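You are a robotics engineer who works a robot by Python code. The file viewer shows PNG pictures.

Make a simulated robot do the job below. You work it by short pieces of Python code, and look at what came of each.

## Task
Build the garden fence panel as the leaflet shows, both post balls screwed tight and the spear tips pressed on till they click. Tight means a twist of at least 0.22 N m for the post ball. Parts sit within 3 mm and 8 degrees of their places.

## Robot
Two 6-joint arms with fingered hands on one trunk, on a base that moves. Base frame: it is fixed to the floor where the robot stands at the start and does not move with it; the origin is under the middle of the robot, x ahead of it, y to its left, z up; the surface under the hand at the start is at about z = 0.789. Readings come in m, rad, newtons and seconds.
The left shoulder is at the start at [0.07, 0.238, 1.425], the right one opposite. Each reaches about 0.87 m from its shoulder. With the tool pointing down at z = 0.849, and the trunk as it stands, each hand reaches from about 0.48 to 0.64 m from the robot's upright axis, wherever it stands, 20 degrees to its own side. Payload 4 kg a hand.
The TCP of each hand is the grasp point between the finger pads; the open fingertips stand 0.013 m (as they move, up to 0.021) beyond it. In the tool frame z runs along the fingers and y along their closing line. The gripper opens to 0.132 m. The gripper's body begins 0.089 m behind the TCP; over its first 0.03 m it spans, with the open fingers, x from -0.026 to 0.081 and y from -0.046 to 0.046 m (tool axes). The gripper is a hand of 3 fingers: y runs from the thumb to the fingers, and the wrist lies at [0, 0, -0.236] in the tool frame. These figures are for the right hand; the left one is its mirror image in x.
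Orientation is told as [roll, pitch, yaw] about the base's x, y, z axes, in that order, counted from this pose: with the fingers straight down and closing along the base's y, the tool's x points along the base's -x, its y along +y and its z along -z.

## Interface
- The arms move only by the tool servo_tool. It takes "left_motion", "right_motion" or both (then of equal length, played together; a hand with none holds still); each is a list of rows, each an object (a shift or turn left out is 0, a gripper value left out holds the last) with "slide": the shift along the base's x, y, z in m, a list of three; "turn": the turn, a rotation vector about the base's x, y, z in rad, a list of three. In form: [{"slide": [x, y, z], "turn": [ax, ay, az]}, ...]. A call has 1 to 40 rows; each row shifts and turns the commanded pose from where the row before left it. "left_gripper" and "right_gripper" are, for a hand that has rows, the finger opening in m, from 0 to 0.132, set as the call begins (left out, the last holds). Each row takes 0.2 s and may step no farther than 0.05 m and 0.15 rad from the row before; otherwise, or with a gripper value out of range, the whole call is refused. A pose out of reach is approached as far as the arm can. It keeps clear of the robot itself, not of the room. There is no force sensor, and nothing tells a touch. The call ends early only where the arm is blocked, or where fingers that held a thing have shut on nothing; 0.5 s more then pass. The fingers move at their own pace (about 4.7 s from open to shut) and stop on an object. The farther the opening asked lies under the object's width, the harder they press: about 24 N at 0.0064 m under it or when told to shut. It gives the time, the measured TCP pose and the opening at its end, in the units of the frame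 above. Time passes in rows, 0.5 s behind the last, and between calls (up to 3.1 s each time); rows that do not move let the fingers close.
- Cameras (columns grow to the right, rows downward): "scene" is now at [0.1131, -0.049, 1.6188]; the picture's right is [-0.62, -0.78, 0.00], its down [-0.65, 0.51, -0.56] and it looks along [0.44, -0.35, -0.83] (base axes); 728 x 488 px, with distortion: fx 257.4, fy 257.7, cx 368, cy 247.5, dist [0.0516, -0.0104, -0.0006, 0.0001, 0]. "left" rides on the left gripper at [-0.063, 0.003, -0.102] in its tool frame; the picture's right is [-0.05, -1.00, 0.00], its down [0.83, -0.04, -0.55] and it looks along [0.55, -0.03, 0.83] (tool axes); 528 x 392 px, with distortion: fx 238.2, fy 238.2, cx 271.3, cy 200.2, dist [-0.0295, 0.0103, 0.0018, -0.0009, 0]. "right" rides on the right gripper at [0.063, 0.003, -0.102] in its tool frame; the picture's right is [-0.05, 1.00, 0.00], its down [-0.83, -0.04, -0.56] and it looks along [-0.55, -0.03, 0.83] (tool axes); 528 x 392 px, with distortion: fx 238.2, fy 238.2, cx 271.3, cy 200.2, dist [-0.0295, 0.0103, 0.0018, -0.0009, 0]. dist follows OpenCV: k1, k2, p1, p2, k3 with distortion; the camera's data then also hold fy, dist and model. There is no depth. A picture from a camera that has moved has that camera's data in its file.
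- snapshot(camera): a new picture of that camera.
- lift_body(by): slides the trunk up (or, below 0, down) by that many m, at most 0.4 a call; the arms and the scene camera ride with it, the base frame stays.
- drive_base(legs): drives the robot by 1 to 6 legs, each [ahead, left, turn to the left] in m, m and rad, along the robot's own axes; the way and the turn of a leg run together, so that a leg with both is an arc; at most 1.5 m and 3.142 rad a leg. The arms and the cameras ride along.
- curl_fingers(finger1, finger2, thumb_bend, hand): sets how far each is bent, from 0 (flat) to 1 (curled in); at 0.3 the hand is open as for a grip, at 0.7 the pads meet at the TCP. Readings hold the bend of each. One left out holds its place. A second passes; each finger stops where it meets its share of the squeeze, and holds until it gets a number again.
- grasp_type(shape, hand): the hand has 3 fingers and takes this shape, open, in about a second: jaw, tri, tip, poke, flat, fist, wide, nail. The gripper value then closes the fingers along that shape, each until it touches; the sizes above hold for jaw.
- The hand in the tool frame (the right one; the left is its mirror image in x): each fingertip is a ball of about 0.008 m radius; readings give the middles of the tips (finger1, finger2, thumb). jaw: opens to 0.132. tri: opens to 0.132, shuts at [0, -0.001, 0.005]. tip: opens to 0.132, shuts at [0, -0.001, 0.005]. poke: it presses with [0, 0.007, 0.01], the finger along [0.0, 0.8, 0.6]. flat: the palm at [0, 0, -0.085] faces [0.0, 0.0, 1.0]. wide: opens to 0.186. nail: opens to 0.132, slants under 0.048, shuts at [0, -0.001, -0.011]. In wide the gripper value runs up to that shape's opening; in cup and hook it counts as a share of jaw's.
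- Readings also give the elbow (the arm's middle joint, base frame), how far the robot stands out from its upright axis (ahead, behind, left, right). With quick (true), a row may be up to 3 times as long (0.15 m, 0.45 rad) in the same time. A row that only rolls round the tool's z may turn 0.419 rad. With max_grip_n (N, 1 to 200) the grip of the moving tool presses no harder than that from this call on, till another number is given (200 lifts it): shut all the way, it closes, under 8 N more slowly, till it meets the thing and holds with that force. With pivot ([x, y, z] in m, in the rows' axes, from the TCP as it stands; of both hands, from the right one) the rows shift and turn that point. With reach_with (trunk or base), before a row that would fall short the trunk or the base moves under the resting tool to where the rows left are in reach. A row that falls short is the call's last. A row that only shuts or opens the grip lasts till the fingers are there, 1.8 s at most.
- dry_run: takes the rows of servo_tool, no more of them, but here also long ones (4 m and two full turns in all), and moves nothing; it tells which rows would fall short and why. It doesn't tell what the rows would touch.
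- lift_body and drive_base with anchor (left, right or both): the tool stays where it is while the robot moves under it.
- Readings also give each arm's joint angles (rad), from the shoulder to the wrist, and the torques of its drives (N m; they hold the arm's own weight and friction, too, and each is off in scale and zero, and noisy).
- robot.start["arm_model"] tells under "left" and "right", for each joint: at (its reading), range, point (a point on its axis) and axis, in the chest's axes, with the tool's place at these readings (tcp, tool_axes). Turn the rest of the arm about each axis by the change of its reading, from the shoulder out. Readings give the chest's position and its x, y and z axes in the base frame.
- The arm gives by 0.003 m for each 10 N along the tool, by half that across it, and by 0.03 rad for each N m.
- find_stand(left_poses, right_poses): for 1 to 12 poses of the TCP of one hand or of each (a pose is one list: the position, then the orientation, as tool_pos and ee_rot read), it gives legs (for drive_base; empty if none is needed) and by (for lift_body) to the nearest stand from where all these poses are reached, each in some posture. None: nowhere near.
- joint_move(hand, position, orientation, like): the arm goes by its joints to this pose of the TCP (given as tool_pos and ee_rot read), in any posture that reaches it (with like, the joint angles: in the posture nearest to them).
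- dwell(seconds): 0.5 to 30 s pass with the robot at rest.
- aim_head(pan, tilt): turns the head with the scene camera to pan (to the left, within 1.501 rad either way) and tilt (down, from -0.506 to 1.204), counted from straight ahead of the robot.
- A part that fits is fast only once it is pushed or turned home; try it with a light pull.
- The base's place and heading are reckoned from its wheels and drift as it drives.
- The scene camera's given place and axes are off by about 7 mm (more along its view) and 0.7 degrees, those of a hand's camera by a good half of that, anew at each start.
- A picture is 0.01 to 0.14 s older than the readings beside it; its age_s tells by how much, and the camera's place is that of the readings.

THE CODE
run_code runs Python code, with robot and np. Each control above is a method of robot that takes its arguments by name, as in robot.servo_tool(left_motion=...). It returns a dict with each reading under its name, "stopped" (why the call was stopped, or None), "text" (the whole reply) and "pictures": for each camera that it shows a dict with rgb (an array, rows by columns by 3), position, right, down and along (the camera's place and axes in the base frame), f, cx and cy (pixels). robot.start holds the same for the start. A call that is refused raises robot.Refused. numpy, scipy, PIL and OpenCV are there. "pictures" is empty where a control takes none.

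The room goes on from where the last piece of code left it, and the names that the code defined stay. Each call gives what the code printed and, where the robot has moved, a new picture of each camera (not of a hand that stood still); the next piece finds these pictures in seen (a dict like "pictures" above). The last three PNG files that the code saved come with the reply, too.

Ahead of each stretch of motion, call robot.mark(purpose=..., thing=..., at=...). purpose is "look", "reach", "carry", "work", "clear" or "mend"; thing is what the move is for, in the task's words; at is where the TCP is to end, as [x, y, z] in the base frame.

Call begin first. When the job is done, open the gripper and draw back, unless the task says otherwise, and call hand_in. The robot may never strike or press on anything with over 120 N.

Request:
begin()

```text
The code runs in /workdir/runs/start0.
t: 0.0
left_tool_pos: [0.5442, 0.236, 0.9378]
left_ee_rot: [0.003, 0.002, -0.001]
left_width: 0.132
left_shape: jaw
left_bend: [0.3, 0.3, 0.3]
left_fingertips: [[-0.0121, 0.0733, 0.0052], [0.0113, 0.0736, 0.0049], [0.0, -0.0752, 0.004]]
left_joint angles: [0.415, 0.0, 0.0, 1.351, 0.0, -1.765, 1.571]
left_joint torques: [16.75, 1.38, 0.84, 6.36, 0.04, 0.11, 0.12]
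left_elbow: [0.2287, 0.237, 1.1432]
right_tool_pos: [0.3505, -0.3803, 1.0947]
right_ee_rot: [-0.001, 0.002, 0.0]
right_width: 0.1322
right_shape: jaw
right_bend: [0.3, 0.3, 0.3]
right_fingertips: [[0.012, 0.074, 0.0049], [-0.0117, 0.0741, 0.0043], [-0.0003, -0.0748, 0.004]]
right_joint angles: [-0.269, 1.473, 0.0, 2.26, 1.323, -1.424, -0.878]
right_joint torques: [5.05, 11.22, 0.4, 1.54, -0.09, -0.03, -0.09]
right_elbow: [0.0918, -0.5582, 1.3864]
trunk travel left (down, up): [-0.871, 0.069]
robot x, y, heading: [0.002, -0.0016, 0.004]
stands out: [0.632, 0.235, 0.32, 0.629]
chest position: [0.0037, -0.0014, 1.4258]
chest axes: [[1.0, 0.0, -0.0021], [0.0, 1.0, 0.0009], [0.0021, -0.0009, 1.0]]
head pan, tilt: [-0.674, 0.969]
at 0 s; pictures: scene, right, left
```

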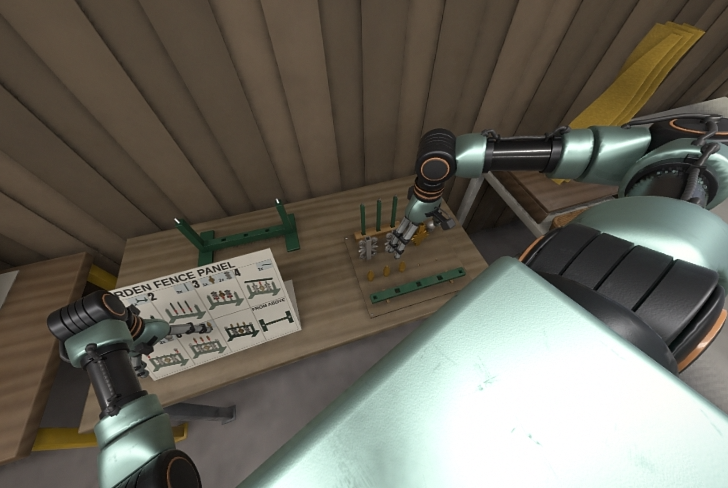

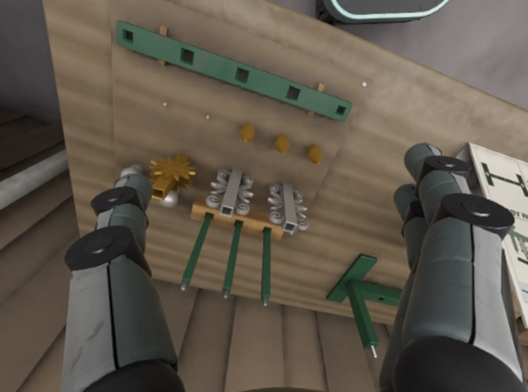

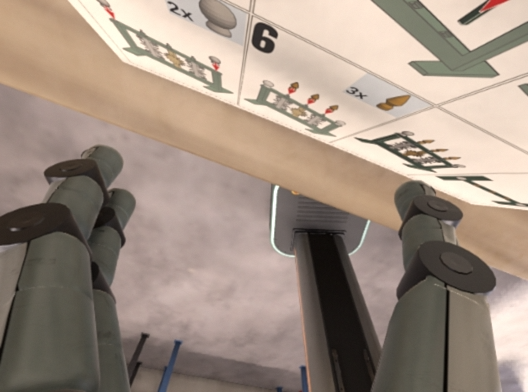

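```python
from PIL import Image
import cv2, os
print(os.getcwd(), os.listdir('.'))
S=robot.start
print(S.keys())
for k,v in S['pictures'].items():
    print(k,{a:(b if a!='rgb' else b.shape) for a,b in v.items()})
print(S['arm_model'])
def crop(p,box,sc,name):
    im=Image.fromarray(p['rgb'] if isinstance(p,dict) else p).crop(box)
    im=im.resize((int(im.width*sc),int(im.height*sc)),Image.LANCZOS); im.save(name)
crop(S['pictures']['scene'],(100,230,320,400),6,'a.png')
crop(S['pictures']['scene'],(320,170,500,330),6,'b.png')
crop(S['pictures']['right'],(100,0,420,380),3.3,'c.png')
```

```text
/workdir/runs/start0 ['now.json', '.link', '.new', '.mark', '.shown', 'printed.txt', 'pics']
dict_keys(['stopped', 'text', 't', 'left_tool_pos', 'left_ee_rot', 'left_width', 'left_shape', 'left_bend', 'left_fingertips', 'left_joint angles', 'left_joint torques', 'left_elbow', 'right_tool_pos', 'right_ee_rot', 'right_width', 'right_shape', 'right_bend', 'right_fingertips', 'right_joint angles', 'right_joint torques', 'right_elbow', 'trunk travel left (down, up)', 'robot x, y, heading', 'stands out', 'chest position', 'chest axes', 'head pan, tilt', 'pictures', 'arm_model'])
scene {'position': array([ 0.1131, -0.049 ,  1.6188]), 'right': array([-6.233e-01, -7.819e-01,  6.000e-04]), 'down': array([-0.6458,  0.5144, -0.5642]), 'along': array([ 0.4409, -0.3521, -0.8256]), 'f': 257.4, 'cx': 368.0, 'cy': 247.5, 'fy': 257.7, 'dist': array([ 0.0516, -0.0104, -0.0006,  0.0001,  0.    ]), 'model': 'radial', 'age_s': 0.016, 'rgb': (488, 728, 3)}
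right {'position': array([ 0.2889, -0.3785,  1.1989]), 'right': array([0.0509, 0.9987, 0.    ]), 'down': array([ 0.8322, -0.0424,  0.5528]), 'along': array([ 0.5521, -0.0281, -0.8333]), 'f': 238.2, 'cx': 271.3, 'cy': 200.2, 'fy': 238.2, 'dist': array([-0.0295,  0.0103,  0.0018, -0.0009,  0.    ]), 'model': 'radial', 'age_s': 0.034, 'rgb': (392, 528, 3)}
left {'position': array([0.6077, 0.2404, 1.0399]), 'right': array([ 0.0515, -0.9987, -0.0011]), 'down': array([-0.8298, -0.0433,  0.5564]), 'along': array([-0.5557, -0.0276, -0.831 ]), 'f': 238.2, 'cx': 271.3, 'cy': 200.2, 'fy': 238.2, 'dist': array([-0.0295,  0.0103,  0.0018, -0.0009,  0.    ]), 'model': 'radial', 'age_s': 0.035, 'rgb': (392, 528, 3)}
{'left': {'at': [0.41591, -0.00052, 0.0, 1.35019, -0.00087, -1.76488, 1.57027], 'range': [[-1.15192, 2.96706], [-0.40143, 2.56563], [0.0, 0.0], [0.03491, 2.51327], [-2.86234, 2.86234], [-2.00713, 2.00713], [-3.00197, 3.00197]], 'point': [[0.0669, 0.1692, 0.0004], [0.0669, 0.239, 0.0004], [0.106, 0.2389, -0.0875], [0.2244, 0.2386, -0.2804], [0.3293, 0.2386, -0.29], [0.5396, 0.2386, -0.2479], [0.5398, 0.2385, -0.3029]], 'axis': [[0.0, -1.0, 0.0009], [0.9139, 0.0004, 0.406], [0.0, 0.0, 0.0], [-0.0002, -1.0, 0.0014], [-0.9806, -0.0001, -0.1961], [0.0, -1.0, 0.0006], [-0.0034, 0.0006, 1.0]], 'slides': [False, False, False, False, False, False, False], 'tcp': [0.5404, 0.2384, -0.4842], 'tool_axes': [[-1.0, 0.0006, -0.0034], [0.0006, 1.0, -0.0006], [0.0034, -0.0006, -1.0]]}, 'right': {'at': [-0.26826, 1.47271, 0.0, 2.2595, 1.32366, -1.42506, -0.87755], 'range': [[-1.15192, 2.96706], [-0.40143, 2.56563], [0.0, 0.0], [0.03491, 2.51327], [-2.86234, 2.86234], [-2.00713, 2.00713], [-3.00197, 3.00197]], 'point': [[0.0669, -0.1665, 0.0007], [0.0669, -0.2363, 0.0008], [0.0645, -0.332, -0.0082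], [0.0875, -0.5554, -0.0371], [0.1821, -0.5145, -0.0587], [0.3455, -0.3789, -0.0895], [0.3456, -0.3789, -0.1445]], 'axis': [[0.0, -1.0, 0.0009], [-0.9648, 0.0003, 0.2631], [0.0, 0.0, 0.0], [0.2618, -0.097, 0.9602], [0.7613, 0.6323, -0.1437], [0.6393, -0.769, 0.0028], [0.003, -0.0011, -1.0]], 'slides': [False, False, False, False, False, False, False], 'tcp': [0.3462, -0.3791, -0.3259], 'tool_axes': [[-1.0, -0.0003, -0.003], [-0.0003, 1.0, -0.0011], [0.003, -0.0011, -1.0]]}}
at 0 s; pictures: a.png, b.png, c.png
```

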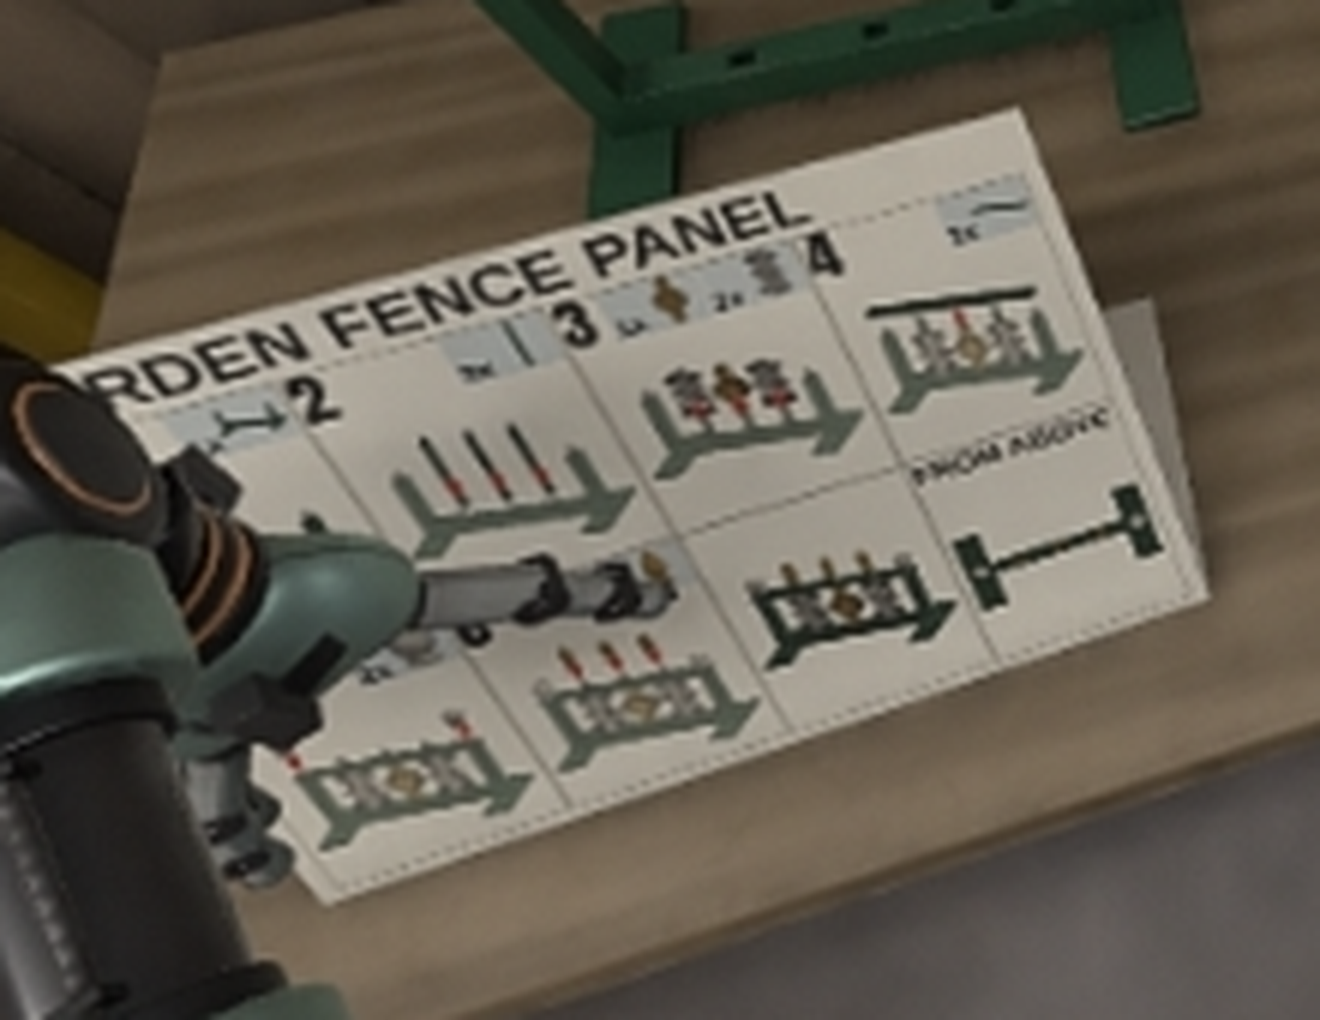

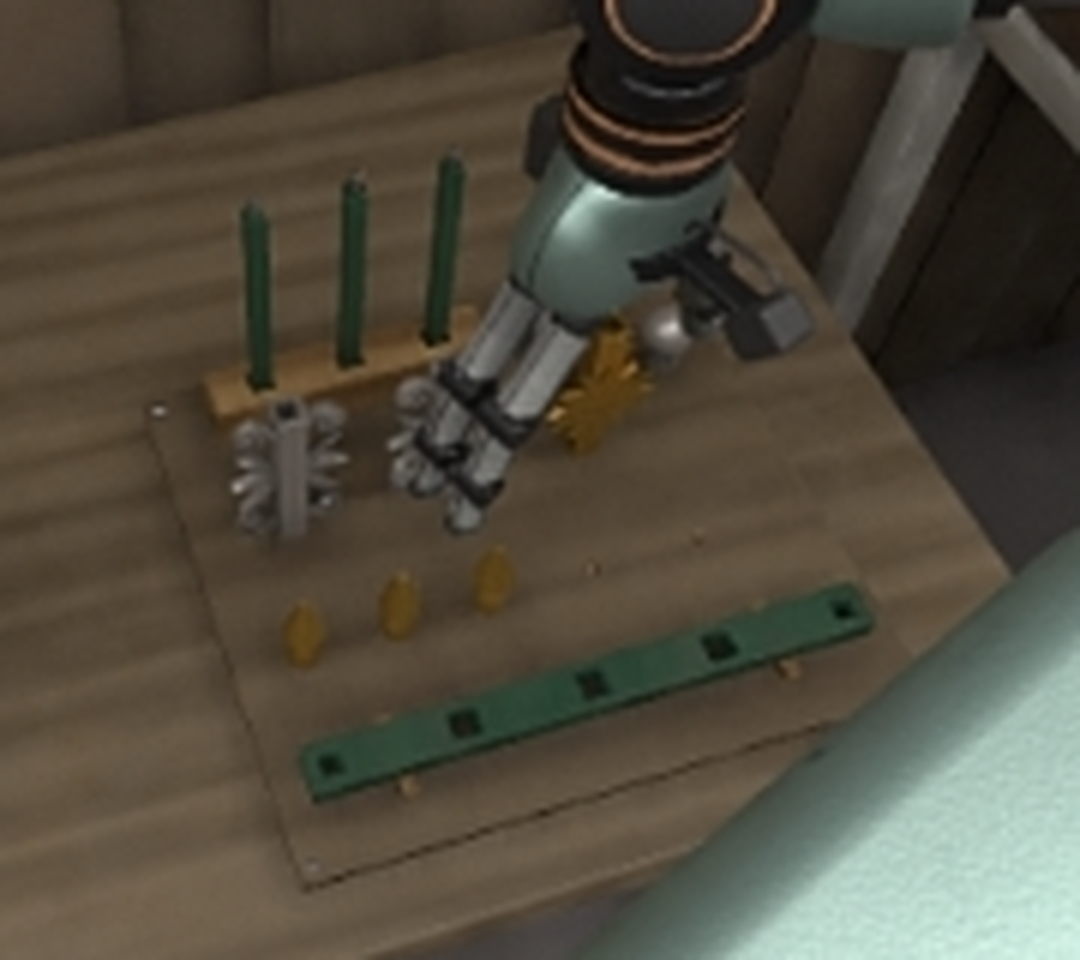

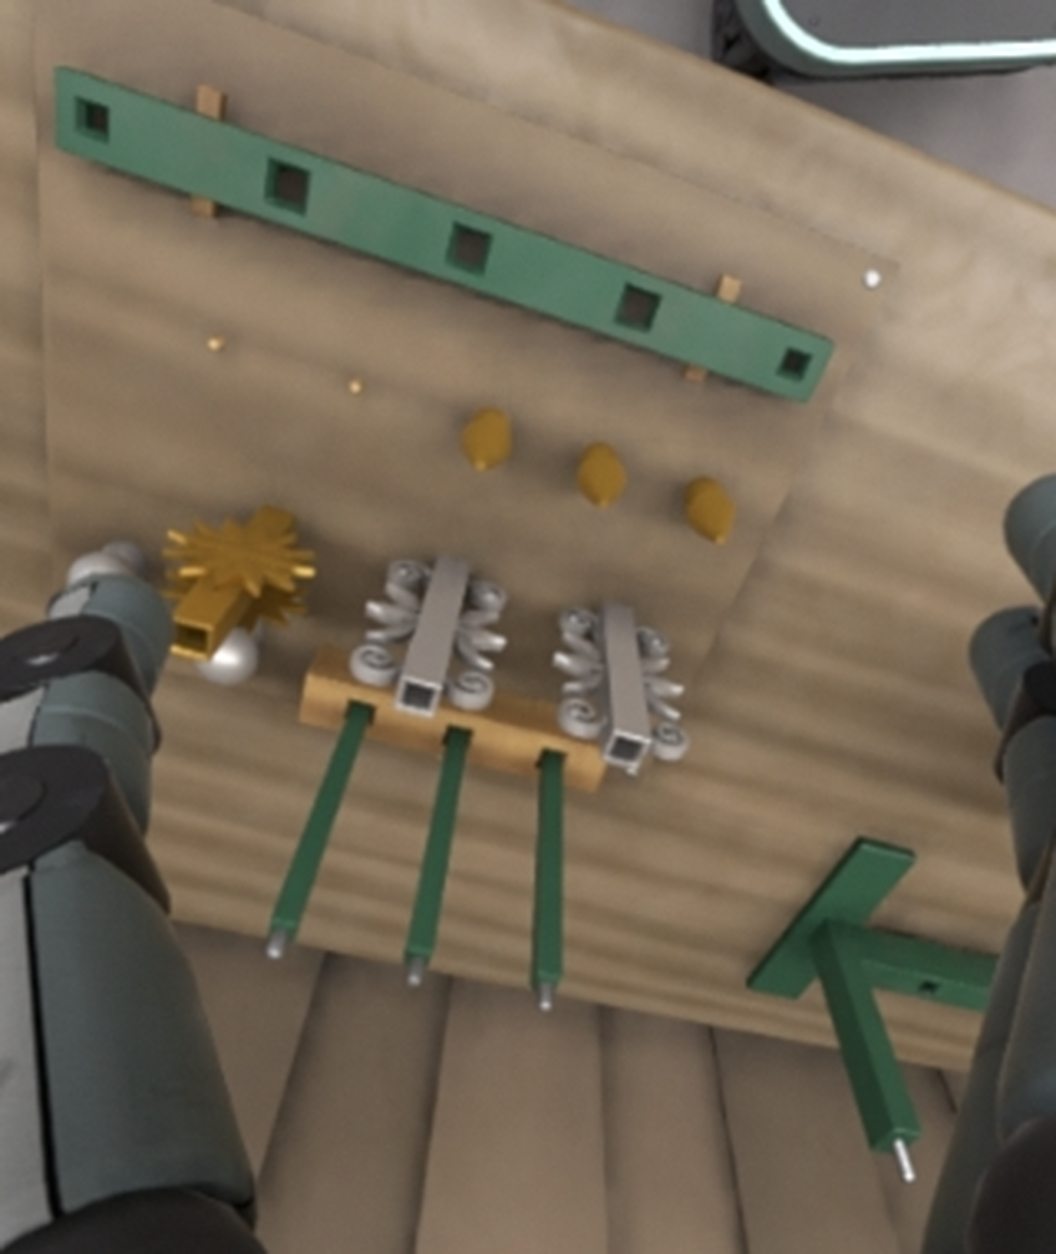

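```python
import numpy as np
from scipy.spatial.transform import Rotation as Rot
from scipy.optimize import least_squares
np.set_printoptions(precision=4,suppress=True,linewidth=150)
def KD(p):
    return np.array([[p['f'],0,p['cx']],[0,p.get('fy',p['f']),p['cy']],[0,0,1.]]),np.array(p['dist'],float)
def RM(p):
    M=np.array([p['right'],p['down'],p['along']]).T
    u,_,v=np.linalg.svd(M); return u@v
def ray(p,uv):
    K,D=KD(p)
    n=cv2.undistortPointsIter(np.array([[uv]],float),K,D,None,None,(3,100,1e-10))[0,0]
    d=RM(p)@np.array([n[0],n[1],1]); return np.array(p['position'],float),d/np.linalg.norm(d)
def onz(p,uv,z):
    o,d=ray(p,uv); return o+d*(z-o[2])/d[2]
def proj(p,X):
    K,D=KD(p); X=np.atleast_2d(np.array(X,float))
    c=(X-p['position'])@RM(p)
    r=cv2.projectPoints(c,np.zeros(3),np.zeros(3),K,D)[0][:,0]
    return r if len(r)>1 else r[0]
def tri(obs):
    A=np.zeros((3,3));b=np.zeros(3)
    for p,uv in obs:
        o,d=ray(p,uv);M=np.eye(3)-np.outer(d,d);A+=M;b+=M@o
    X=np.linalg.solve(A,b)
    return X,[np.round(proj(p,X)-uv,1) for p,uv in obs]
sc0=S['pictures']['scene'];r0=S['pictures']['right'];l0=S['pictures']['left']
def B(x,y): return (320+x/6-.5,170+y/6-.5)
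def C(x,y): return (100+x/3.3-.5,y/3.3-.5)
for n,a,b in [('railhole L',B(331,765),C(795,362)),('rh2',B(464,723),C(639,308)),('rh3',B(592,684),C(469,248)),('rh4',B(719,646),C(288,185)),('rh5',B(842,609),C(93,119)),
  ('bar1top',B(252,203),C(546,1003)),('bar2top',B(356,175),C(414,978)),('bar3top',B(453,150),C(276,950)),
  ('bar1bot',B(261,383),C(552,760)),('bar2bot',B(349,361),C(458,737)),('bar3bot',B(435,338),C(361,711)),
  ('scroll1',B(287,410),C(627,749)),('screw',B(312,868),C(872,278)),('tip1',B(303,602),C(721,541)),('tip2',B(402,571),C(603,503)),('tip3',B(498,545),C(480,467))]:
    print(n,*tri([(sc0,a),(r0,b)]))
crop(sc0,(160,180,320,290),8,'a.png')
crop(l0,(60,0,528,220),3,'b.png')
```

```text
railhole L [ 0.3718 -0.2802  0.829 ] [array([-0.9, -0.9]), array([-0.3, -2.8])]
rh2 [ 0.3444 -0.3516  0.8333] [array([-1.2, -0.9]), array([-0.9, -3.5])]
rh3 [ 0.3176 -0.4231  0.8324] [array([-1.4, -0.6]), array([-1.9, -3.6])]
rh4 [ 0.2906 -0.4962  0.8291] [array([-1.9, -0.2]), array([-3.8, -3.9])]
rh5 [ 0.2642 -0.577   0.8141] [array([-1.9,  0.5]), array([-5.6, -2.9])]
bar1top [ 0.5913 -0.4032  1.0031] [array([-0.1,  0.2]), array([-0.4,  0.5])]
bar2top [ 0.568  -0.4565  1.0069] [array([-0.3,  0.8]), array([-1.5,  1.5])]
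bar3top [ 0.5496 -0.51    1.0059] [array([-0.6,  1. ]), array([-2.6,  1.9])]
bar1bot [ 0.5853 -0.402   0.8517] [array([-0. , -0.2]), array([ 0.1, -0.3])]
bar2bot [ 0.5604 -0.4526  0.8584] [array([-0. , -0.1]), array([ 0.1, -0.3])]
bar3bot [ 0.5343 -0.5003  0.8676] [array([0. , 0.2]), array([-0.2,  0.3])]
scroll1 [ 0.5106 -0.3635  0.9342] [array([-0. , -0.1]), array([ 0.1, -0.2])]
screw [ 0.3414 -0.2416  0.8022] [array([-1.1, -1. ]), array([-0.4, -3.3])]
tip1 [ 0.4396 -0.3167  0.8737] [array([-0.4, -0.6]), array([ 0.1, -1.6])]
tip2 [ 0.4173 -0.3696  0.8795] [array([-0.3, -0.4]), array([-0. , -1.2])]
tip3 [ 0.3958 -0.4201  0.8845] [array([-0.5, -0.6]), array([-0.3, -2. ])]
at 0 s; pictures: a.png, b.png
```

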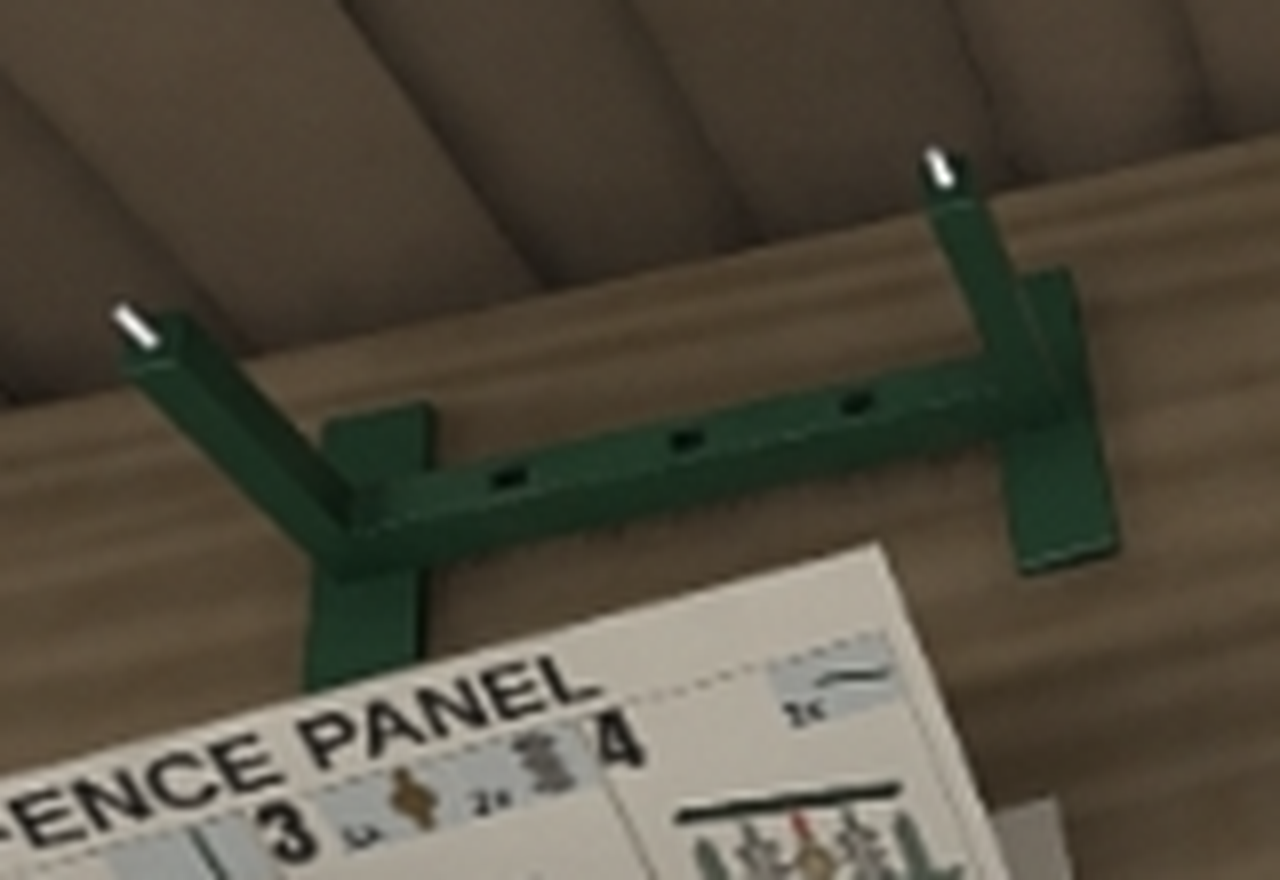

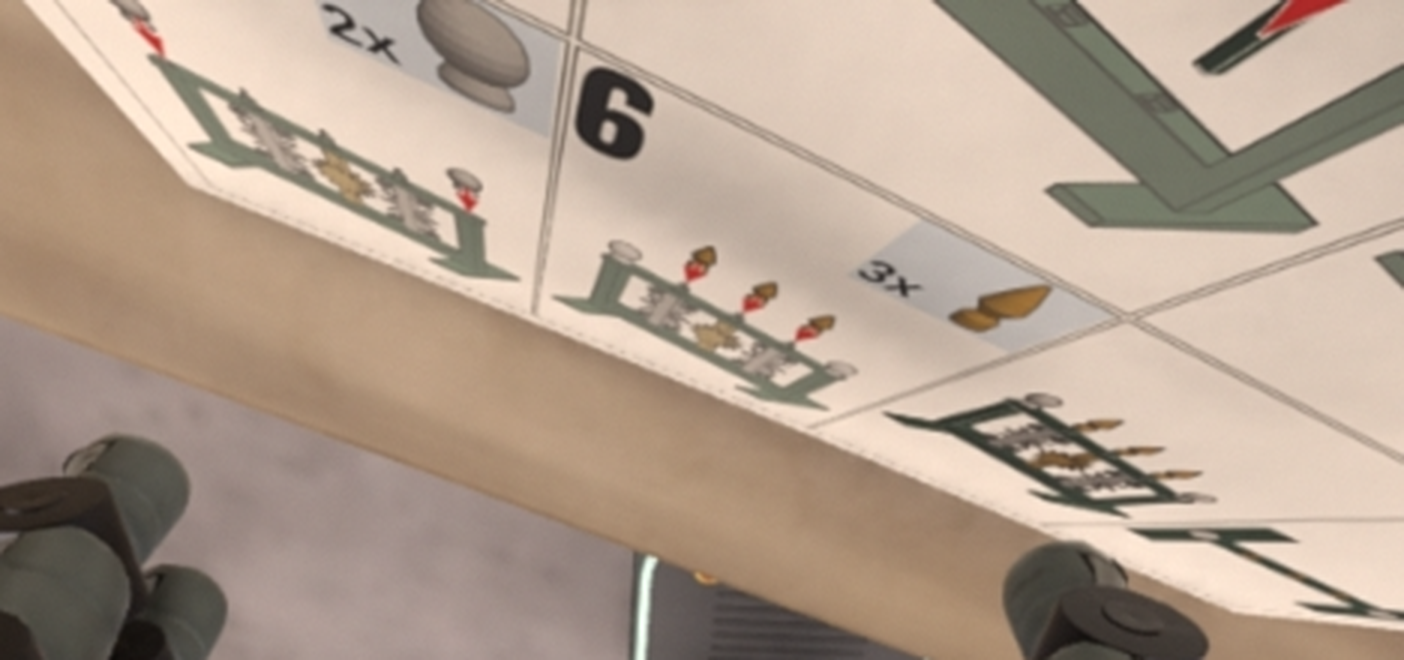

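```python
def A(x,y): return (160+x/8-.5,180+y/8-.5)
print('stud R top',*tri([(sc0,A(931,149)),(r0,C(909,1177))]))
print('foot R near-right corner',*tri([(sc0,A(1119,548)),(r0,C(862,841))]))
print('foot R near-left corner',*tri([(sc0,A(1022,567)),(r0,C(914,856))]))
print('foot R far-right corner',*tri([(sc0,A(1070,266)),(r0,C(748,988))]))
print('hole R',*tri([(sc0,A(858,404)),(r0,C(929,988))]))
for n,uv,z in [('holeL',A(510,478),.825),('holeM',A(688,439),.825),('holeR',A(858,404),.825),('studL',A(118,310),.99),('studR',A(931,149),.99),
 ('table far left',(126,238),.789),('table near left',(78,432),.789),('table near',(300,357),.789),('table near2',(380,331),.789),('table right',(488,265),.789),('table far r',(441,197),.789),('tablefar',(300,200),.789),
 ('leaf bl',(154,380),.792),('leaf br',(301,329),.792),('leaf base r',(292,280),.792)]:
    print(n,onz(sc0,uv,z))
for z in (.9,.95,1.0,1.03): print(z,onz(sc0,(269.5,247.5),z))
print(onz(r0,(270,0),.789),onz(r0,(527,118),.789),onz(l0,(0,82),.789),onz(l0,(527,283),.789))
```

```text
stud R top [ 0.8069 -0.2013  0.9837] [array([ 0. , -0.1]), array([ 0. , -0.1])]
foot R near-right corner [ 0.7089 -0.1904  0.807 ] [array([-0.1, -0.4]), array([ 0.2, -0.6])]
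foot R near-left corner [ 0.7284 -0.1494  0.8056] [array([-0. , -0.3]), array([ 0.1, -0.4])]
foot R far-right corner [ 0.8752 -0.2591  0.8105] [array([-0. ,  0.1]), array([-0. ,  0.1])]
hole R [ 0.8327 -0.1304  0.8421] [array([-0. , -0.5]), array([ 0.3, -0.7])]
holeL [0.9053 0.0149 0.825 ]
holeM [ 0.8763 -0.0588  0.825 ]
holeR [ 0.8462 -0.1311  0.825 ]
studL [0.9116 0.087  0.99  ]
studR [ 0.7998 -0.1997  0.99  ]
table far left [1.1727 0.3008 0.789 ]
table near left [0.5712 0.5222 0.789 ]
table near [0.3725 0.0043 0.789 ]
table near2 [ 0.2809 -0.2322  0.789 ]
table right [ 0.2187 -0.7008  0.789 ]
table far r [ 0.5664 -0.829   0.789 ]
tablefar [ 0.9437 -0.3257  0.789 ]
leaf bl [0.5767 0.3473 0.792 ]
leaf br [ 0.4422 -0.0396  0.792 ]
leaf base r [ 0.6138 -0.1023  0.792 ]
0.9 [ 0.7029 -0.0968  0.9   ]
0.95 [ 0.6619 -0.0935  0.95  ]
1.0 [ 0.6209 -0.0902  1.    ]
1.03 [ 0.5962 -0.0882  1.03  ]
[ 0.238  -0.3774  0.789 ] [0.4129 0.054  0.789 ] [0.5643 0.5006 0.789 ] [ 0.2952 -0.2095  0.789 ]
at 0 s; pictures: none, as the robot has not moved
```

```python
def Lf(x,y): return (60+x/3-.5,y/3-.5)
def A0(x,y): return (100+x/6-.5,230+y/6-.5)
th=np.radians(-21.5);U=np.array([np.cos(th),np.sin(th),0]);V=np.array([-np.sin(th),np.cos(th),0]);Z=np.array([0,0,1.])
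def uvz(X): X=np.array(X);return np.array([X@U,X@V,X@Z]).T
for n,a,b in [('bl',A0(327,905),Lf(190,187)),('b1',A0(570,805),Lf(535,315)),('b2',A0(790,730),Lf(810,428)),('m2',A0(678,537),Lf(1128,318))]:
    X,e=tri([(sc0,a),(l0,b)]);print(n,X,uvz(X),e)
for z in (1.0,1.02,1.04,1.06): print(z,uvz(onz(sc0,A0(1018,107),z)))
print('br',uvz(onz(sc0,A0(1210,597),.795)))
for z in (0.15,0.25,0.3):
    print(z,[onz(l0,p,z)[:2] for p in [(274,190),(275,245),(290,255),(367,225),(355,248),(295,232),(345,232)]],[onz(r0,p,z)[:2] for p in [(335,0),(355,17),(420,15),(447,0)]])
for z in (0.6,0.7,0.8): print(z,[onz(l0,p,z)[:2] for p in [(305,391),(378,391)]])
print('leg',[uvz(onz(sc0,p,0.02)) for p in [(232,413),(170,410)]], 'yellow',[uvz(onz(sc0,p,0.1)) for p in [(95,440),(35,435)]])
print('table2',[uvz(onz(sc0,p,0.789)) for p in [(88,252),(25,455)]])
crop(l0,(200,160,440,392),4,'a.png')
crop(sc0,(0,230,330,488),4,'b.png')
```

```text
bl [0.5856 0.3662 0.7823] [0.4107 0.5553 0.7823] [array([-6. ,  2.2]), array([15.3,  1.4])]
b1 [0.5546 0.2636 0.7779] [0.4194 0.4485 0.7779] [array([-3.3,  2.9]), array([ 8.9, -2.8])]
b2 [0.5191 0.1638 0.7782] [0.4229 0.3427 0.7782] [array([-1.3,  2.2]), array([ 5.4, -2.5])]
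m2 [0.583  0.1387 0.8908] [0.4916 0.3427 0.8908] [array([-0.1,  0.6]), array([ 3. , -1.7])]
1.0 [0.6116 0.1445 1.    ]
1.02 [0.5958 0.1397 1.02  ]
1.04 [0.58   0.1349 1.04  ]
1.06 [0.5642 0.1301 1.06  ]
br [0.4247 0.1242 0.795 ]
0.15 [array([0.0668, 0.2017]), array([-0.2634,  0.1775]), array([-0.3325,  0.0933]), array([-0.1075, -0.2609]), array([-0.2639, -0.2409]), array([-0.17  ,  0.0841]), array([-0.1574, -0.1636])] [array([ 0.1691, -0.1526]), array([ 0.2196, -0.0774]), array([0.2234, 0.1525]), array([0.1856, 0.2339])]
0.25 [array([0.1276, 0.2061]), array([-0.1655,  0.1845]), array([-0.2268,  0.1098]), array([-0.0271, -0.2046]), array([-0.166 , -0.1868]), array([-0.0826,  0.1017]), array([-0.0714, -0.1182])] [array([ 0.1805, -0.1741]), array([ 0.2262, -0.1061]), array([0.2296, 0.1019]), array([0.1955, 0.1755])]
0.3 [array([0.158 , 0.2083]), array([-0.1166,  0.1881]), array([-0.174 ,  0.1181]), array([ 0.0131, -0.1764]), array([-0.117 , -0.1598]), array([-0.0389,  0.1105]), array([-0.0284, -0.0955])] [array([ 0.1862, -0.1849]), array([ 0.2295, -0.1205]), array([0.2327, 0.0766]), array([0.2004, 0.1463])]
0.6 [array([-0.8034,  0.0016]), array([-0.7903, -0.3602])]
0.7 [array([-0.4827,  0.0559]), array([-0.4725, -0.2236])]
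0.8 [array([-0.1619,  0.1102]), array([-0.1547, -0.0871])]
leg [array([0.3901, 0.6421, 0.02  ]), array([0.5015, 0.9391, 0.02  ])] yellow [array([0.4627, 1.1948, 0.1   ]), array([0.5669, 1.4557, 0.1   ])]
table2 [array([0.9484, 0.8244, 0.789 ]), array([0.3268, 0.8011, 0.789 ])]
at 0 s; pictures: a.png, b.png
```

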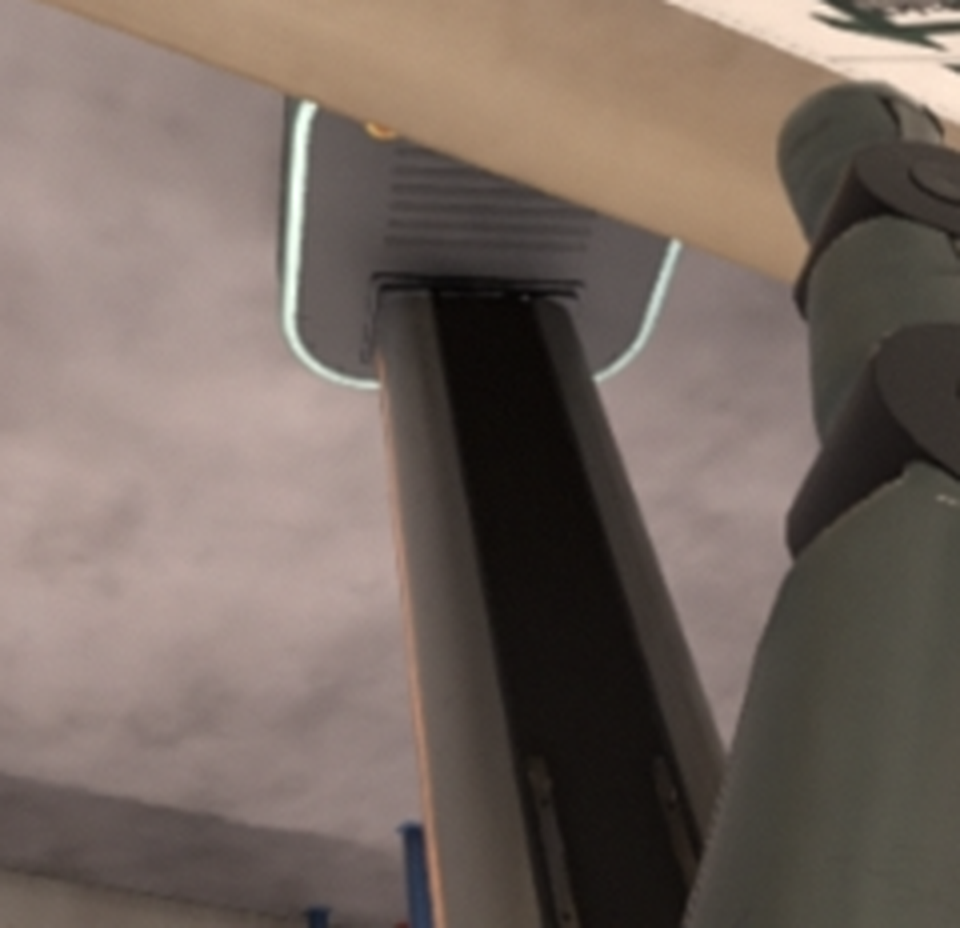

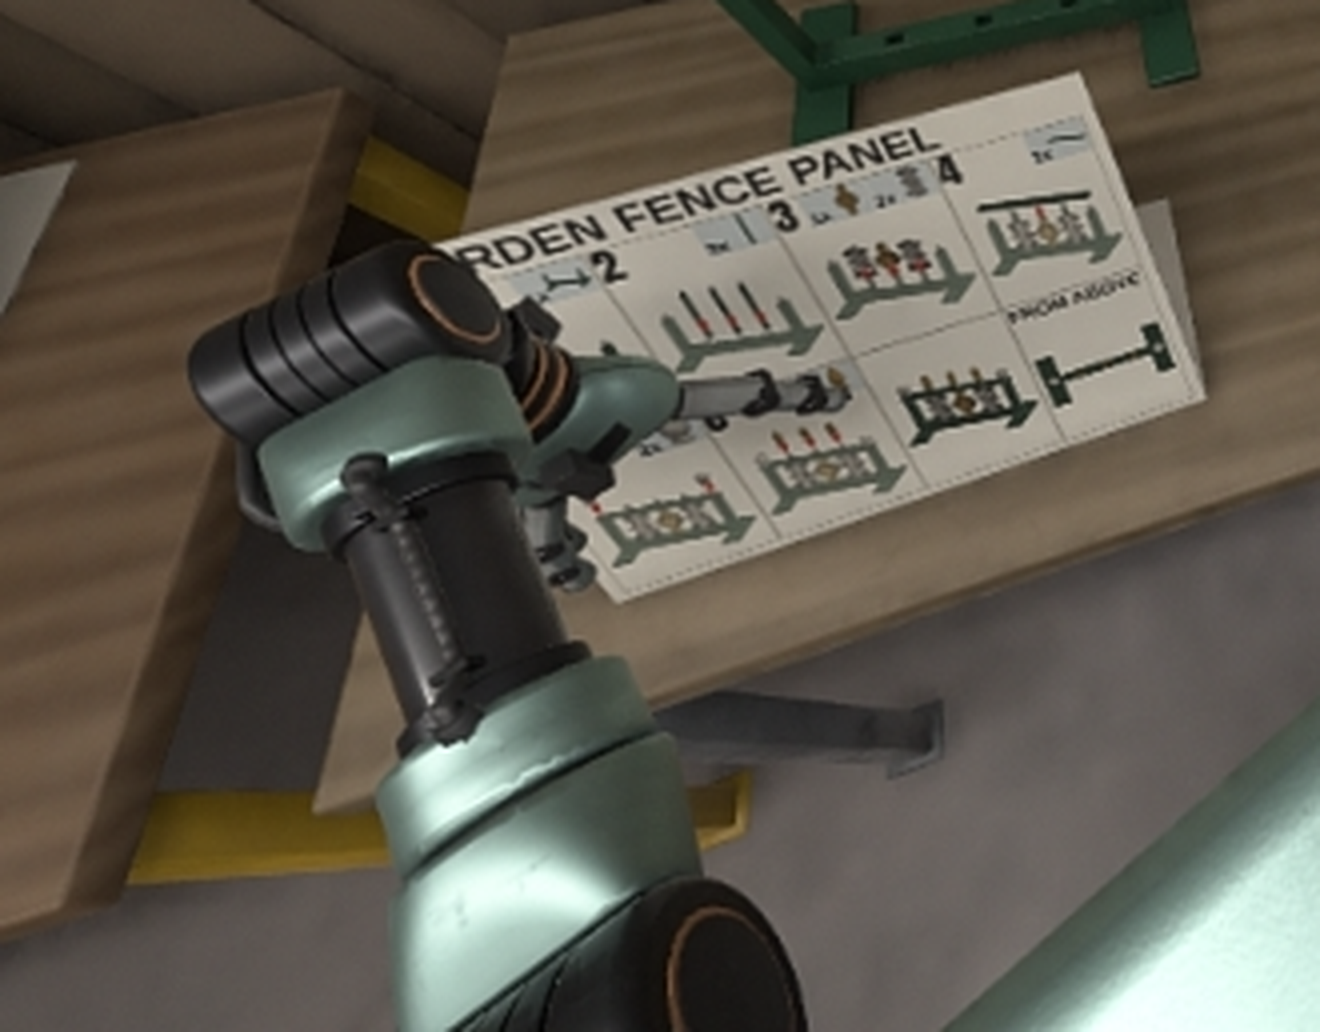

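```python
AM=S['arm_model']
def fk(q,h='right',allp=False):
    m=AM[h];R=np.eye(3);t=np.zeros(3);pts=[];axs=[]
    for i in range(7):
        p=np.array(m['point'][i]);a=np.array(m['axis'][i]);pts.append(R@p+t);axs.append(R@a)
        if i==2: continue
        a=a/np.linalg.norm(a)
        Ri=cv2.Rodrigues(a*(q[i]-m['at'][i]))[0]
        t=t+R@(p-Ri@p);R=R@Ri
    P=R@np.array(m['tcp'])+t;T=R@np.array(m['tool_axes']).T
    return (P,T,np.array(pts),np.array(axs)) if allp else (P,T)
R0=np.diag([-1.,1,-1])
def Rt(rpy): return Rot.from_euler('xyz',rpy).as_matrix()@R0
def rpy_of(R): return Rot.from_matrix(R@R0).as_euler('xyz')
idx=[0,1,3,4,5,6]
LO=np.array(AM['right']['range'])[:,0];HI=np.array(AM['right']['range'])[:,1]
def ik(P,T,q0,h='right',it=40):
    q=np.array(q0,float)
    for _ in range(it):
        p,t,pts,axs=fk(q,h,True)
        e=np.r_[P-p,0.3*cv2.Rodrigues(T@t.T)[0][:,0]]
        if np.linalg.norm(e)<1e-4: break
        J=np.r_[np.cross(axs[idx],p-pts[idx]).T,0.3*axs[idx].T]
        dq=np.linalg.solve(J.T@J+1e-4*np.eye(6),J.T@e)
        dq*=min(1,0.3/np.abs(dq).max());q[idx]+=dq
    return q,np.linalg.norm(e)
def W(u,v,z): return u*U+v*V+z*Z
def Rz(a): return Rot.from_euler('z',a).as_matrix()
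qs=np.array(S['right_joint angles'])
keys=[('start',.60,-.1,1.15),('bar',.69,-.27,.98),('barup',.69,-.16,1.08),('scroll',.605,-.15,.92),('scrollup',.605,-.15,1.15),('sun',.605,-.33,.92),('ball',.68,-.42,.83),('tip',.525,-.135,.84),('tipup',.525,-.135,1.05),('rail',.45,-.275,.83),('railup',.45,-.275,1.0),('mid',.8,-.05,1.15),('hR',.82,.185,1.17),('hL',.82,.335,1.17),('hLd',.82,.335,.98),('pL',.82,.41,1.0),('pR',.82,.11,1.0)]
def evalstand(u,v,phi,zc,yaw,verbose=False):
    Rb=Rz(th+phi);c=W(u,v,zc);q=qs.copy();worst=9;out=[]
    Pp,Tp=fk(q)
    for n,a,b,z in keys:
        P=Rb.T@(W(a,b,z)-c);T=Rb.T@Rt([0,0,yaw])
        for s in (.33,.66,1):
            q,e=ik(Pp+(P-Pp)*s,cv2.Rodrigues(cv2.Rodrigues(T@Tp.T)[0]*s)[0]@Tp,q)
        Pp,Tp=P,T
        mg=np.minimum(q-LO,HI-q)[[0,1,3,4,5]];mg[2]=min(q[3]-0.3,HI[3]-q[3])
        m=mg.min() if e<1e-3 else -1
        worst=min(worst,m)
        if verbose: print(n,np.round(q,2),round(e,4),'elbow',np.round(uvz(Rb@fk(q,'right',True)[2][3]+c),2))
        elif worst<-0.3: break
    return worst
import itertools,time
t0=time.time();res=[]
for u,v,phi,zc in itertools.product([.1,.15,.2,.25,.3],[0.,.1,.2,.3],[0,21.5,40,60],[1.3,1.38,1.46]):
    res.append((evalstand(u,v,np.radians(phi),zc,th+np.pi/2),u,v,phi,zc))
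res.sort(reverse=True);print(time.time()-t0)
for r in res[:15]:print(np.round(r,2))
r=res[0];evalstand(r[1],r[2],np.radians(r[3]),r[4],th+np.pi/2,True)
```

```text
7.867681980133057
[-0.3   0.15  0.3   0.    1.38]
[-0.33  0.1   0.3   0.    1.38]
[-0.34  0.15  0.2   0.    1.46]
[-0.35  0.2   0.2   0.    1.46]
[-0.36  0.3   0.1   0.    1.46]
[-0.37  0.15  0.1   0.    1.46]
[-0.38  0.15  0.    0.    1.38]
[-0.38  0.1   0.    0.    1.38]
[-0.39  0.1   0.   21.5   1.46]
[-0.41  0.3   0.   21.5   1.46]
[-0.42  0.2   0.    0.    1.46]
[-0.42  0.2   0.1   0.    1.46]
[-0.43  0.25  0.1   0.    1.46]
[-0.46  0.15  0.   21.5   1.46]
[-0.46  0.1   0.1  21.5   1.3 ]
start [ 0.51  0.73  0.    1.91  0.92 -2.31 -2.84] 0.0 elbow [ 0.36 -0.15  1.19]
bar [ 0.71  0.66  0.    0.87  0.49 -1.68 -3.55] 0.0001 elbow [ 0.4  -0.13  1.21]
barup [ 0.66  0.58  0.    1.39  0.52 -2.07 -3.26] 0.0001 elbow [ 0.4  -0.11  1.19]
scroll [ 0.17  0.64  0.    1.55  0.64 -1.72 -3.16] 0.0 elbow [ 0.29 -0.13  1.13]
scrollup [ 0.49  0.87  0.    1.8   0.99 -2.2  -2.93] 0.0 elbow [ 0.34 -0.18  1.21]
sun [ 0.42  0.82  0.    0.92  0.74 -1.52 -3.6 ] 0.0 elbow [ 0.33 -0.17  1.19]
ball [ 0.8   0.65  0.    0.26  0.5  -1.24 -3.99] 0.1322 elbow [ 0.42 -0.13  1.23]
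tip [-0.14  0.65  0.    1.65  0.65 -1.49 -3.1 ] 0.0001 elbow [ 0.21 -0.13  1.12]
tipup [-0.3   1.57  0.    2.06  1.43 -1.31 -2.63] 0.0001 elbow [ 0.25 -0.26  1.37]
rail [-0.41  1.05  0.    1.44  1.1  -1.1  -3.27] 0.0001 elbow [ 0.18 -0.21  1.22]
railup [-0.52  1.51  0.    1.8   1.4  -1.1  -2.9 ] 0.0989 elbow [ 0.23 -0.26  1.35]
mid [ 1.1   0.22  0.    0.94  0.11 -2.05 -3.28] 0.0 elbow [ 0.51 -0.01  1.27]
hR [ 1.24 -0.21  0.    0.73 -0.07 -1.98 -2.97] 0.0 elbow [0.52 0.13 1.31]
hL [ 1.49 -0.42  0.    0.23 -0.03 -1.71 -2.7 ] 0.0254 elbow [0.51 0.19 1.39]
hLd [ 1.18 -0.4   0.    0.23 -0.15 -1.41 -2.71] 0.045 elbow [0.5  0.19 1.3 ]
pL [ 1.2  -0.48  0.    0.23 -0.18 -1.43 -2.58] 0.0756 elbow [0.49 0.21 1.31]
pR [ 1.01 -0.08  0.    0.65 -0.04 -1.66 -3.08] 0.0 elbow [0.5  0.09 1.24]
at 0 s; pictures: none, as the robot has not moved
```

```python
seeds=[np.array([0.5,0.4,0,1.3,0.4,-1.7,0]),np.array([-0.6,2.2,0,1.6,2.0,-1.0,0]),qs]
def best(P,T,seeds=seeds):
    out=[]
    for s in seeds:
        q,e=ik(P,T,s,it=60)
        if e<1e-3:
            mg=np.minimum(q-LO,HI-q)[[0,1,3,4,5]];out.append((mg.min(),q))
    return out
for dz in (-0.32,-0.38,-0.5,-0.66):
    print('tcp z rel shoulder',dz)
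    ys=np.arange(0.1,-0.86,-0.05)
    print('     ',' '.join('%4.0f'%(y*100) for y in ys))
    for x in np.arange(0.7,-0.11,-0.05):
        row=[]
        for y in ys:
            o=best(np.array([x,y,dz]),Rt([0,0,-0.7]),seeds[:2])
            o=[a for a in o if a[0]>0]
            s=''
            if any(a[1][1]<1.57 for a in o): s+='d%d'%min(9,int(20*max(a[0] for a in o if a[1][1]<1.57)))
            if any(a[1][1]>=1.57 for a in o): s+='U'
            row.append('%4s'%(s or '.'))
        print('%5.2f'%x,' '.join(row))
```

```text
tcp z rel shoulder -0.32
        10    5    0   -5  -10  -15  -20  -25  -30  -35  -40  -45  -50  -55  -60  -65  -70  -75  -80  -85
 0.70    .    .    .    .    .    .   d3   d4    .    .    .    .    .    .    .    .    .    .    .    .
 0.65    .    .   d0   d1   d3   d2   d1   d1   d1   d2   d3   d5    .    .    .    .    .    .    .    .
 0.60    .    .    .   d0    .    .    .    .    .    .   d0   d1   d3   d5    .    .    .    .    .    .
 0.55    .    .    .    .    .    .    .    .    .    .    .    .  d0U  d2U   d4    .    .    .    .    .
 0.50    .    .    .    .    .    .    .    .    .    .    .    U  d0U  d1U  d2U   d4   d3    .    .    .
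 0.45    .    .    .    .    .    .    .    .    .    .    U  d0U  d2U  d3U  d4U  d4U  d5U    .    .    .
 0.40    .    .    .    .    .    .    .    .    .    U  d1U  d6U  d9U    .    U  d8U  d6U   d6    .    .
 0.35    .    .    .    .    .    .    .    .    .  d2U    .    .    .    .    .    .    .   d9   d6    .
 0.30    .    .    .    .    .    .    .    .    U    .    .    .    .    .    .    .    .    .   d9    .
 0.25    .    .    .    .    .    .    .    .    .    .    .    .    .    .    .    .    .    .    .    .
 0.20    .    .    .    .    .    .    .    .    .    .    .    .    .    .    .    .    .    .    .   d8
 0.15    .    .    .    .    .    .    .    .    .    .    .    .    .    .    .    .    .    .    .    .
 0.10    .    .    .    .    .    .    .    .    .    .    .    .    .    .    .    .    .    .    .    .
 0.05    .    .    .    .    .    .    .    .    .    .    .    .    .    .    .    .    .    .    .    .
-0.00    .    .    .    .    .    .    .    .    .    .    .    .    .    .    .    .    .    .    .    .
-0.05    .    .    .    .    .    .    .    .    .    .    .    .    .    .    .    .    .    .    .    .
-0.10    .    .    .    .    .    .    .    .    .    .    .    .    .    .    .    .    .    .    .    .
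tcp z rel shoulder -0.38
        10    5    0   -5  -10  -15  -20  -25  -30  -35  -40  -45  -50  -55  -60  -65  -70  -75  -80  -85
 0.70    .    .    .    .    .    .    .    .    .    .    .    .    .    .    .    .    .    .    .    .
 0.65    .    .    .   d1   d3   d4   d4   d4   d4   d5   d7   d5    .    .    .    .    .    .    .    .
 0.60    .    .    .   d0   d2   d1   d1   d1   d1   d2   d3   d4   d6   d7    .    .    .    .    .    .
 0.55    .    .    .    .   d0    .    .    .    .   d0   d1   d2   d3   d5   d7    .    .    .    .    .
 0.50    .    .    .    .    .    .    .    .    .    .   d0  d1U  d3U  d4U   d5   d7    .    .    .    .
 0.45    .    .    .    .    .    .    .    .    .    .  d0U  d2U  d4U  d5U  d6U   d6   d7    .    .    .
 0.40    .    .    .    .    .    .    .    .    .    U  d2U  d6U  d8U  d9U  d9U  d9U  d8U   d9    .    .
 0.35    .    .    .    .    .    .    .    .    .  d2U  d7U    .    .    .    .    .   d9  d9U    .    .
 0.30    .    .    .    .    .    .    .    .  d0U   d3    .    .    .    .    .    .    .    .   d9    .
 0.25    .    .    .    .    .    .    .    .    .    .    .    .    .    .    .    .    .    .   d9    .
 0.20    .    .    .    .    .    .    .    .    .    .    .    .    .    .    .    .    .    .    .    .
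 0.15    .    .    .    .    .    .    .    .    .    .    .    .    .    .    .    .    .    .    .   d7
 0.10    .    .    .    .    .    .    .    .    .    .    .    .    .    .    .    .    .    .    .    .
 0.05    .    .    .    .    .    .    .    .    .    .    .    .    .    .    .    .    .    .    .    .
-0.00    .    .    .    .    .    .    .    .    .    .    .    .    .    .    .    .    .    .    .    .
-0.05    .    .    .    .    .    .    .    .    .    .    .    .    .    .    .    .    .    .    .    .
-0.10    .    .    .    .    .    .    .    .    .    .    .    .    .    .    .    .    .    .    .    .
tcp z rel shoulder -0.5
        10    5    0   -5  -10  -15  -20  -25  -30  -35  -40  -45  -50  -55  -60  -65  -70  -75  -80  -85
 0.70    .    .    .    .    .    .    .    .    .    .    .    .    .    .    .    .    .    .    .    .
 0.65    .    .    .    .    .    .    .    .    .    .    .    .    .    .    .    .    .    .    .    .
 0.60    .    .    .   d1   d3   d4   d6   d8   d8   d9   d9   d8    .    .    .    .    .    .    .    .
 0.55    .    .    .   d0   d2   d4   d6   d6   d6   d6   d7   d8   d9   d8    .    .    .    .    .    .
 0.50    .    .    .    .   d1   d3   d4   d4   d4   d5   d6   d7   d8   d9   d9    .    .    .    .    .
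 0.45    .    .    .    .    .   d2   d3   d3   d4   d5   d6   d7   d8   d9   d9   d9    .    .    .    .
 0.40    .    .    .    .    .   d1   d3   d3   d3   d5   d6   d8   d9   d9   d9   d9   d9    .    .    .
 0.35    .    .    .    .    .    .   d3   d3   d4   d6   d8   d9   d9   d9   d9   d9   d9    .    .    .
 0.30    .    .    .    .    .    .   d3   d3   d5   d8   d9   d9   d9   d9   d9   d9   d9   d9    .    .
 0.25    .    .    .    .    .    .   d2   d4   d5   d6   d7    .    .    .    .    .   d9   d9    .    .
 0.20    .    .    .    .    .    .   d1   d2   d3   d4    .    .    .    .    .    .    .   d9   d6    .
 0.15    .    .    .    .    .    .   d0   d1   d2   d0    .    .    .    .    .    .    .    .   d9    .
 0.10    .    .    .    .    .    .   d0   d0    .    .    .    .    .    .    .    .    .    .   d9    .
 0.05    .    .    .    .    .    .    .    .    .    .    .    .    .    .    .    .    .    .   d5    .
-0.00    .    .    .    .    .    .    .    .    .    .    .    .    .    .    .    .    .    .   d3    .
-0.05    .    .    .    .    .    .    .    .    .    .    .    .    .    .    .    .    .    .   d4    .
-0.10    .    .    .    .    .    .    .    .    .    .    .    .    .    .    .    .    .    .    .    .
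tcp z rel shoulder -0.66
        10    5    0   -5  -10  -15  -20  -25  -30  -35  -40  -45  -50  -55  -60  -65  -70  -75  -80  -85
 0.70    .    .    .    .    .    .    .    .    .    .    .    .    .    .    .    .    .    .    .    .
 0.65    .    .    .    .    .    .    .    .    .    .    .    .    .    .    .    .    .    .    .    .
 0.60    .    .    .    .    .    .    .    .    .    .    .    .    .    .    .    .    .    .    .    .
 0.55    .    .    .    .    .    .    .    .    .    .    .    .    .    .    .    .    .    .    .    .
 0.50    .    .    .   d1   d3   d4   d6   d8   d9   d9   d9    .    .    .    .    .    .    .    .    .
 0.45    .    .    .   d1   d2   d4   d6   d8   d9   d9   d9   d9   d9    .    .    .    .    .    .    .
 0.40    .    .    .   d0   d1   d4   d6   d8   d9   d9   d9   d9   d9   d9    .    .    .    .    .    .
 0.35    .    .    .    .   d1   d3   d6   d8   d9   d9   d9   d9   d9   d9   d9    .    .    .    .    .
 0.30    .    .    .    .   d0   d3   d5   d8   d9   d9   d9   d9   d9   d9   d9   d6    .    .    .    .
 0.25    .    .    .    .    .   d2   d5   d8   d9   d9   d9   d9   d9   d9   d9   d9    .    .    .    .
 0.20    .    .    .    .    .   d2   d5   d8   d9   d9   d9   d9   d9   d9   d9   d9    .    .    .    .
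 0.15    .    .    .    .    .   d1   d5   d8   d8   d8   d8   d8   d8   d9   d9   d9   d8    .    .    .
 0.10    .    .    .    .    .   d1   d5   d6   d5   d5   d5   d5   d5   d6   d8   d9   d9    .    .    .
 0.05    .    .    .    .    .   d1   d3   d3   d3   d3   d3   d3   d3   d4   d5   d8   d9    .    .    .
-0.00    .    .    .    .    .   d1   d1   d1   d1   d1   d1   d1   d1   d2   d3   d6   d8    .    .    .
-0.05    .    .    .    .    .    .    .    .    .    .    .    .    .   d0   d2   d5   d3    .    .    .
-0.10    .    .    .    .    .    .    .    .    .    .    .    .    .   d0   d2   d5    .    .    .    .
at 0 s; pictures: none, as the robot has not moved
```

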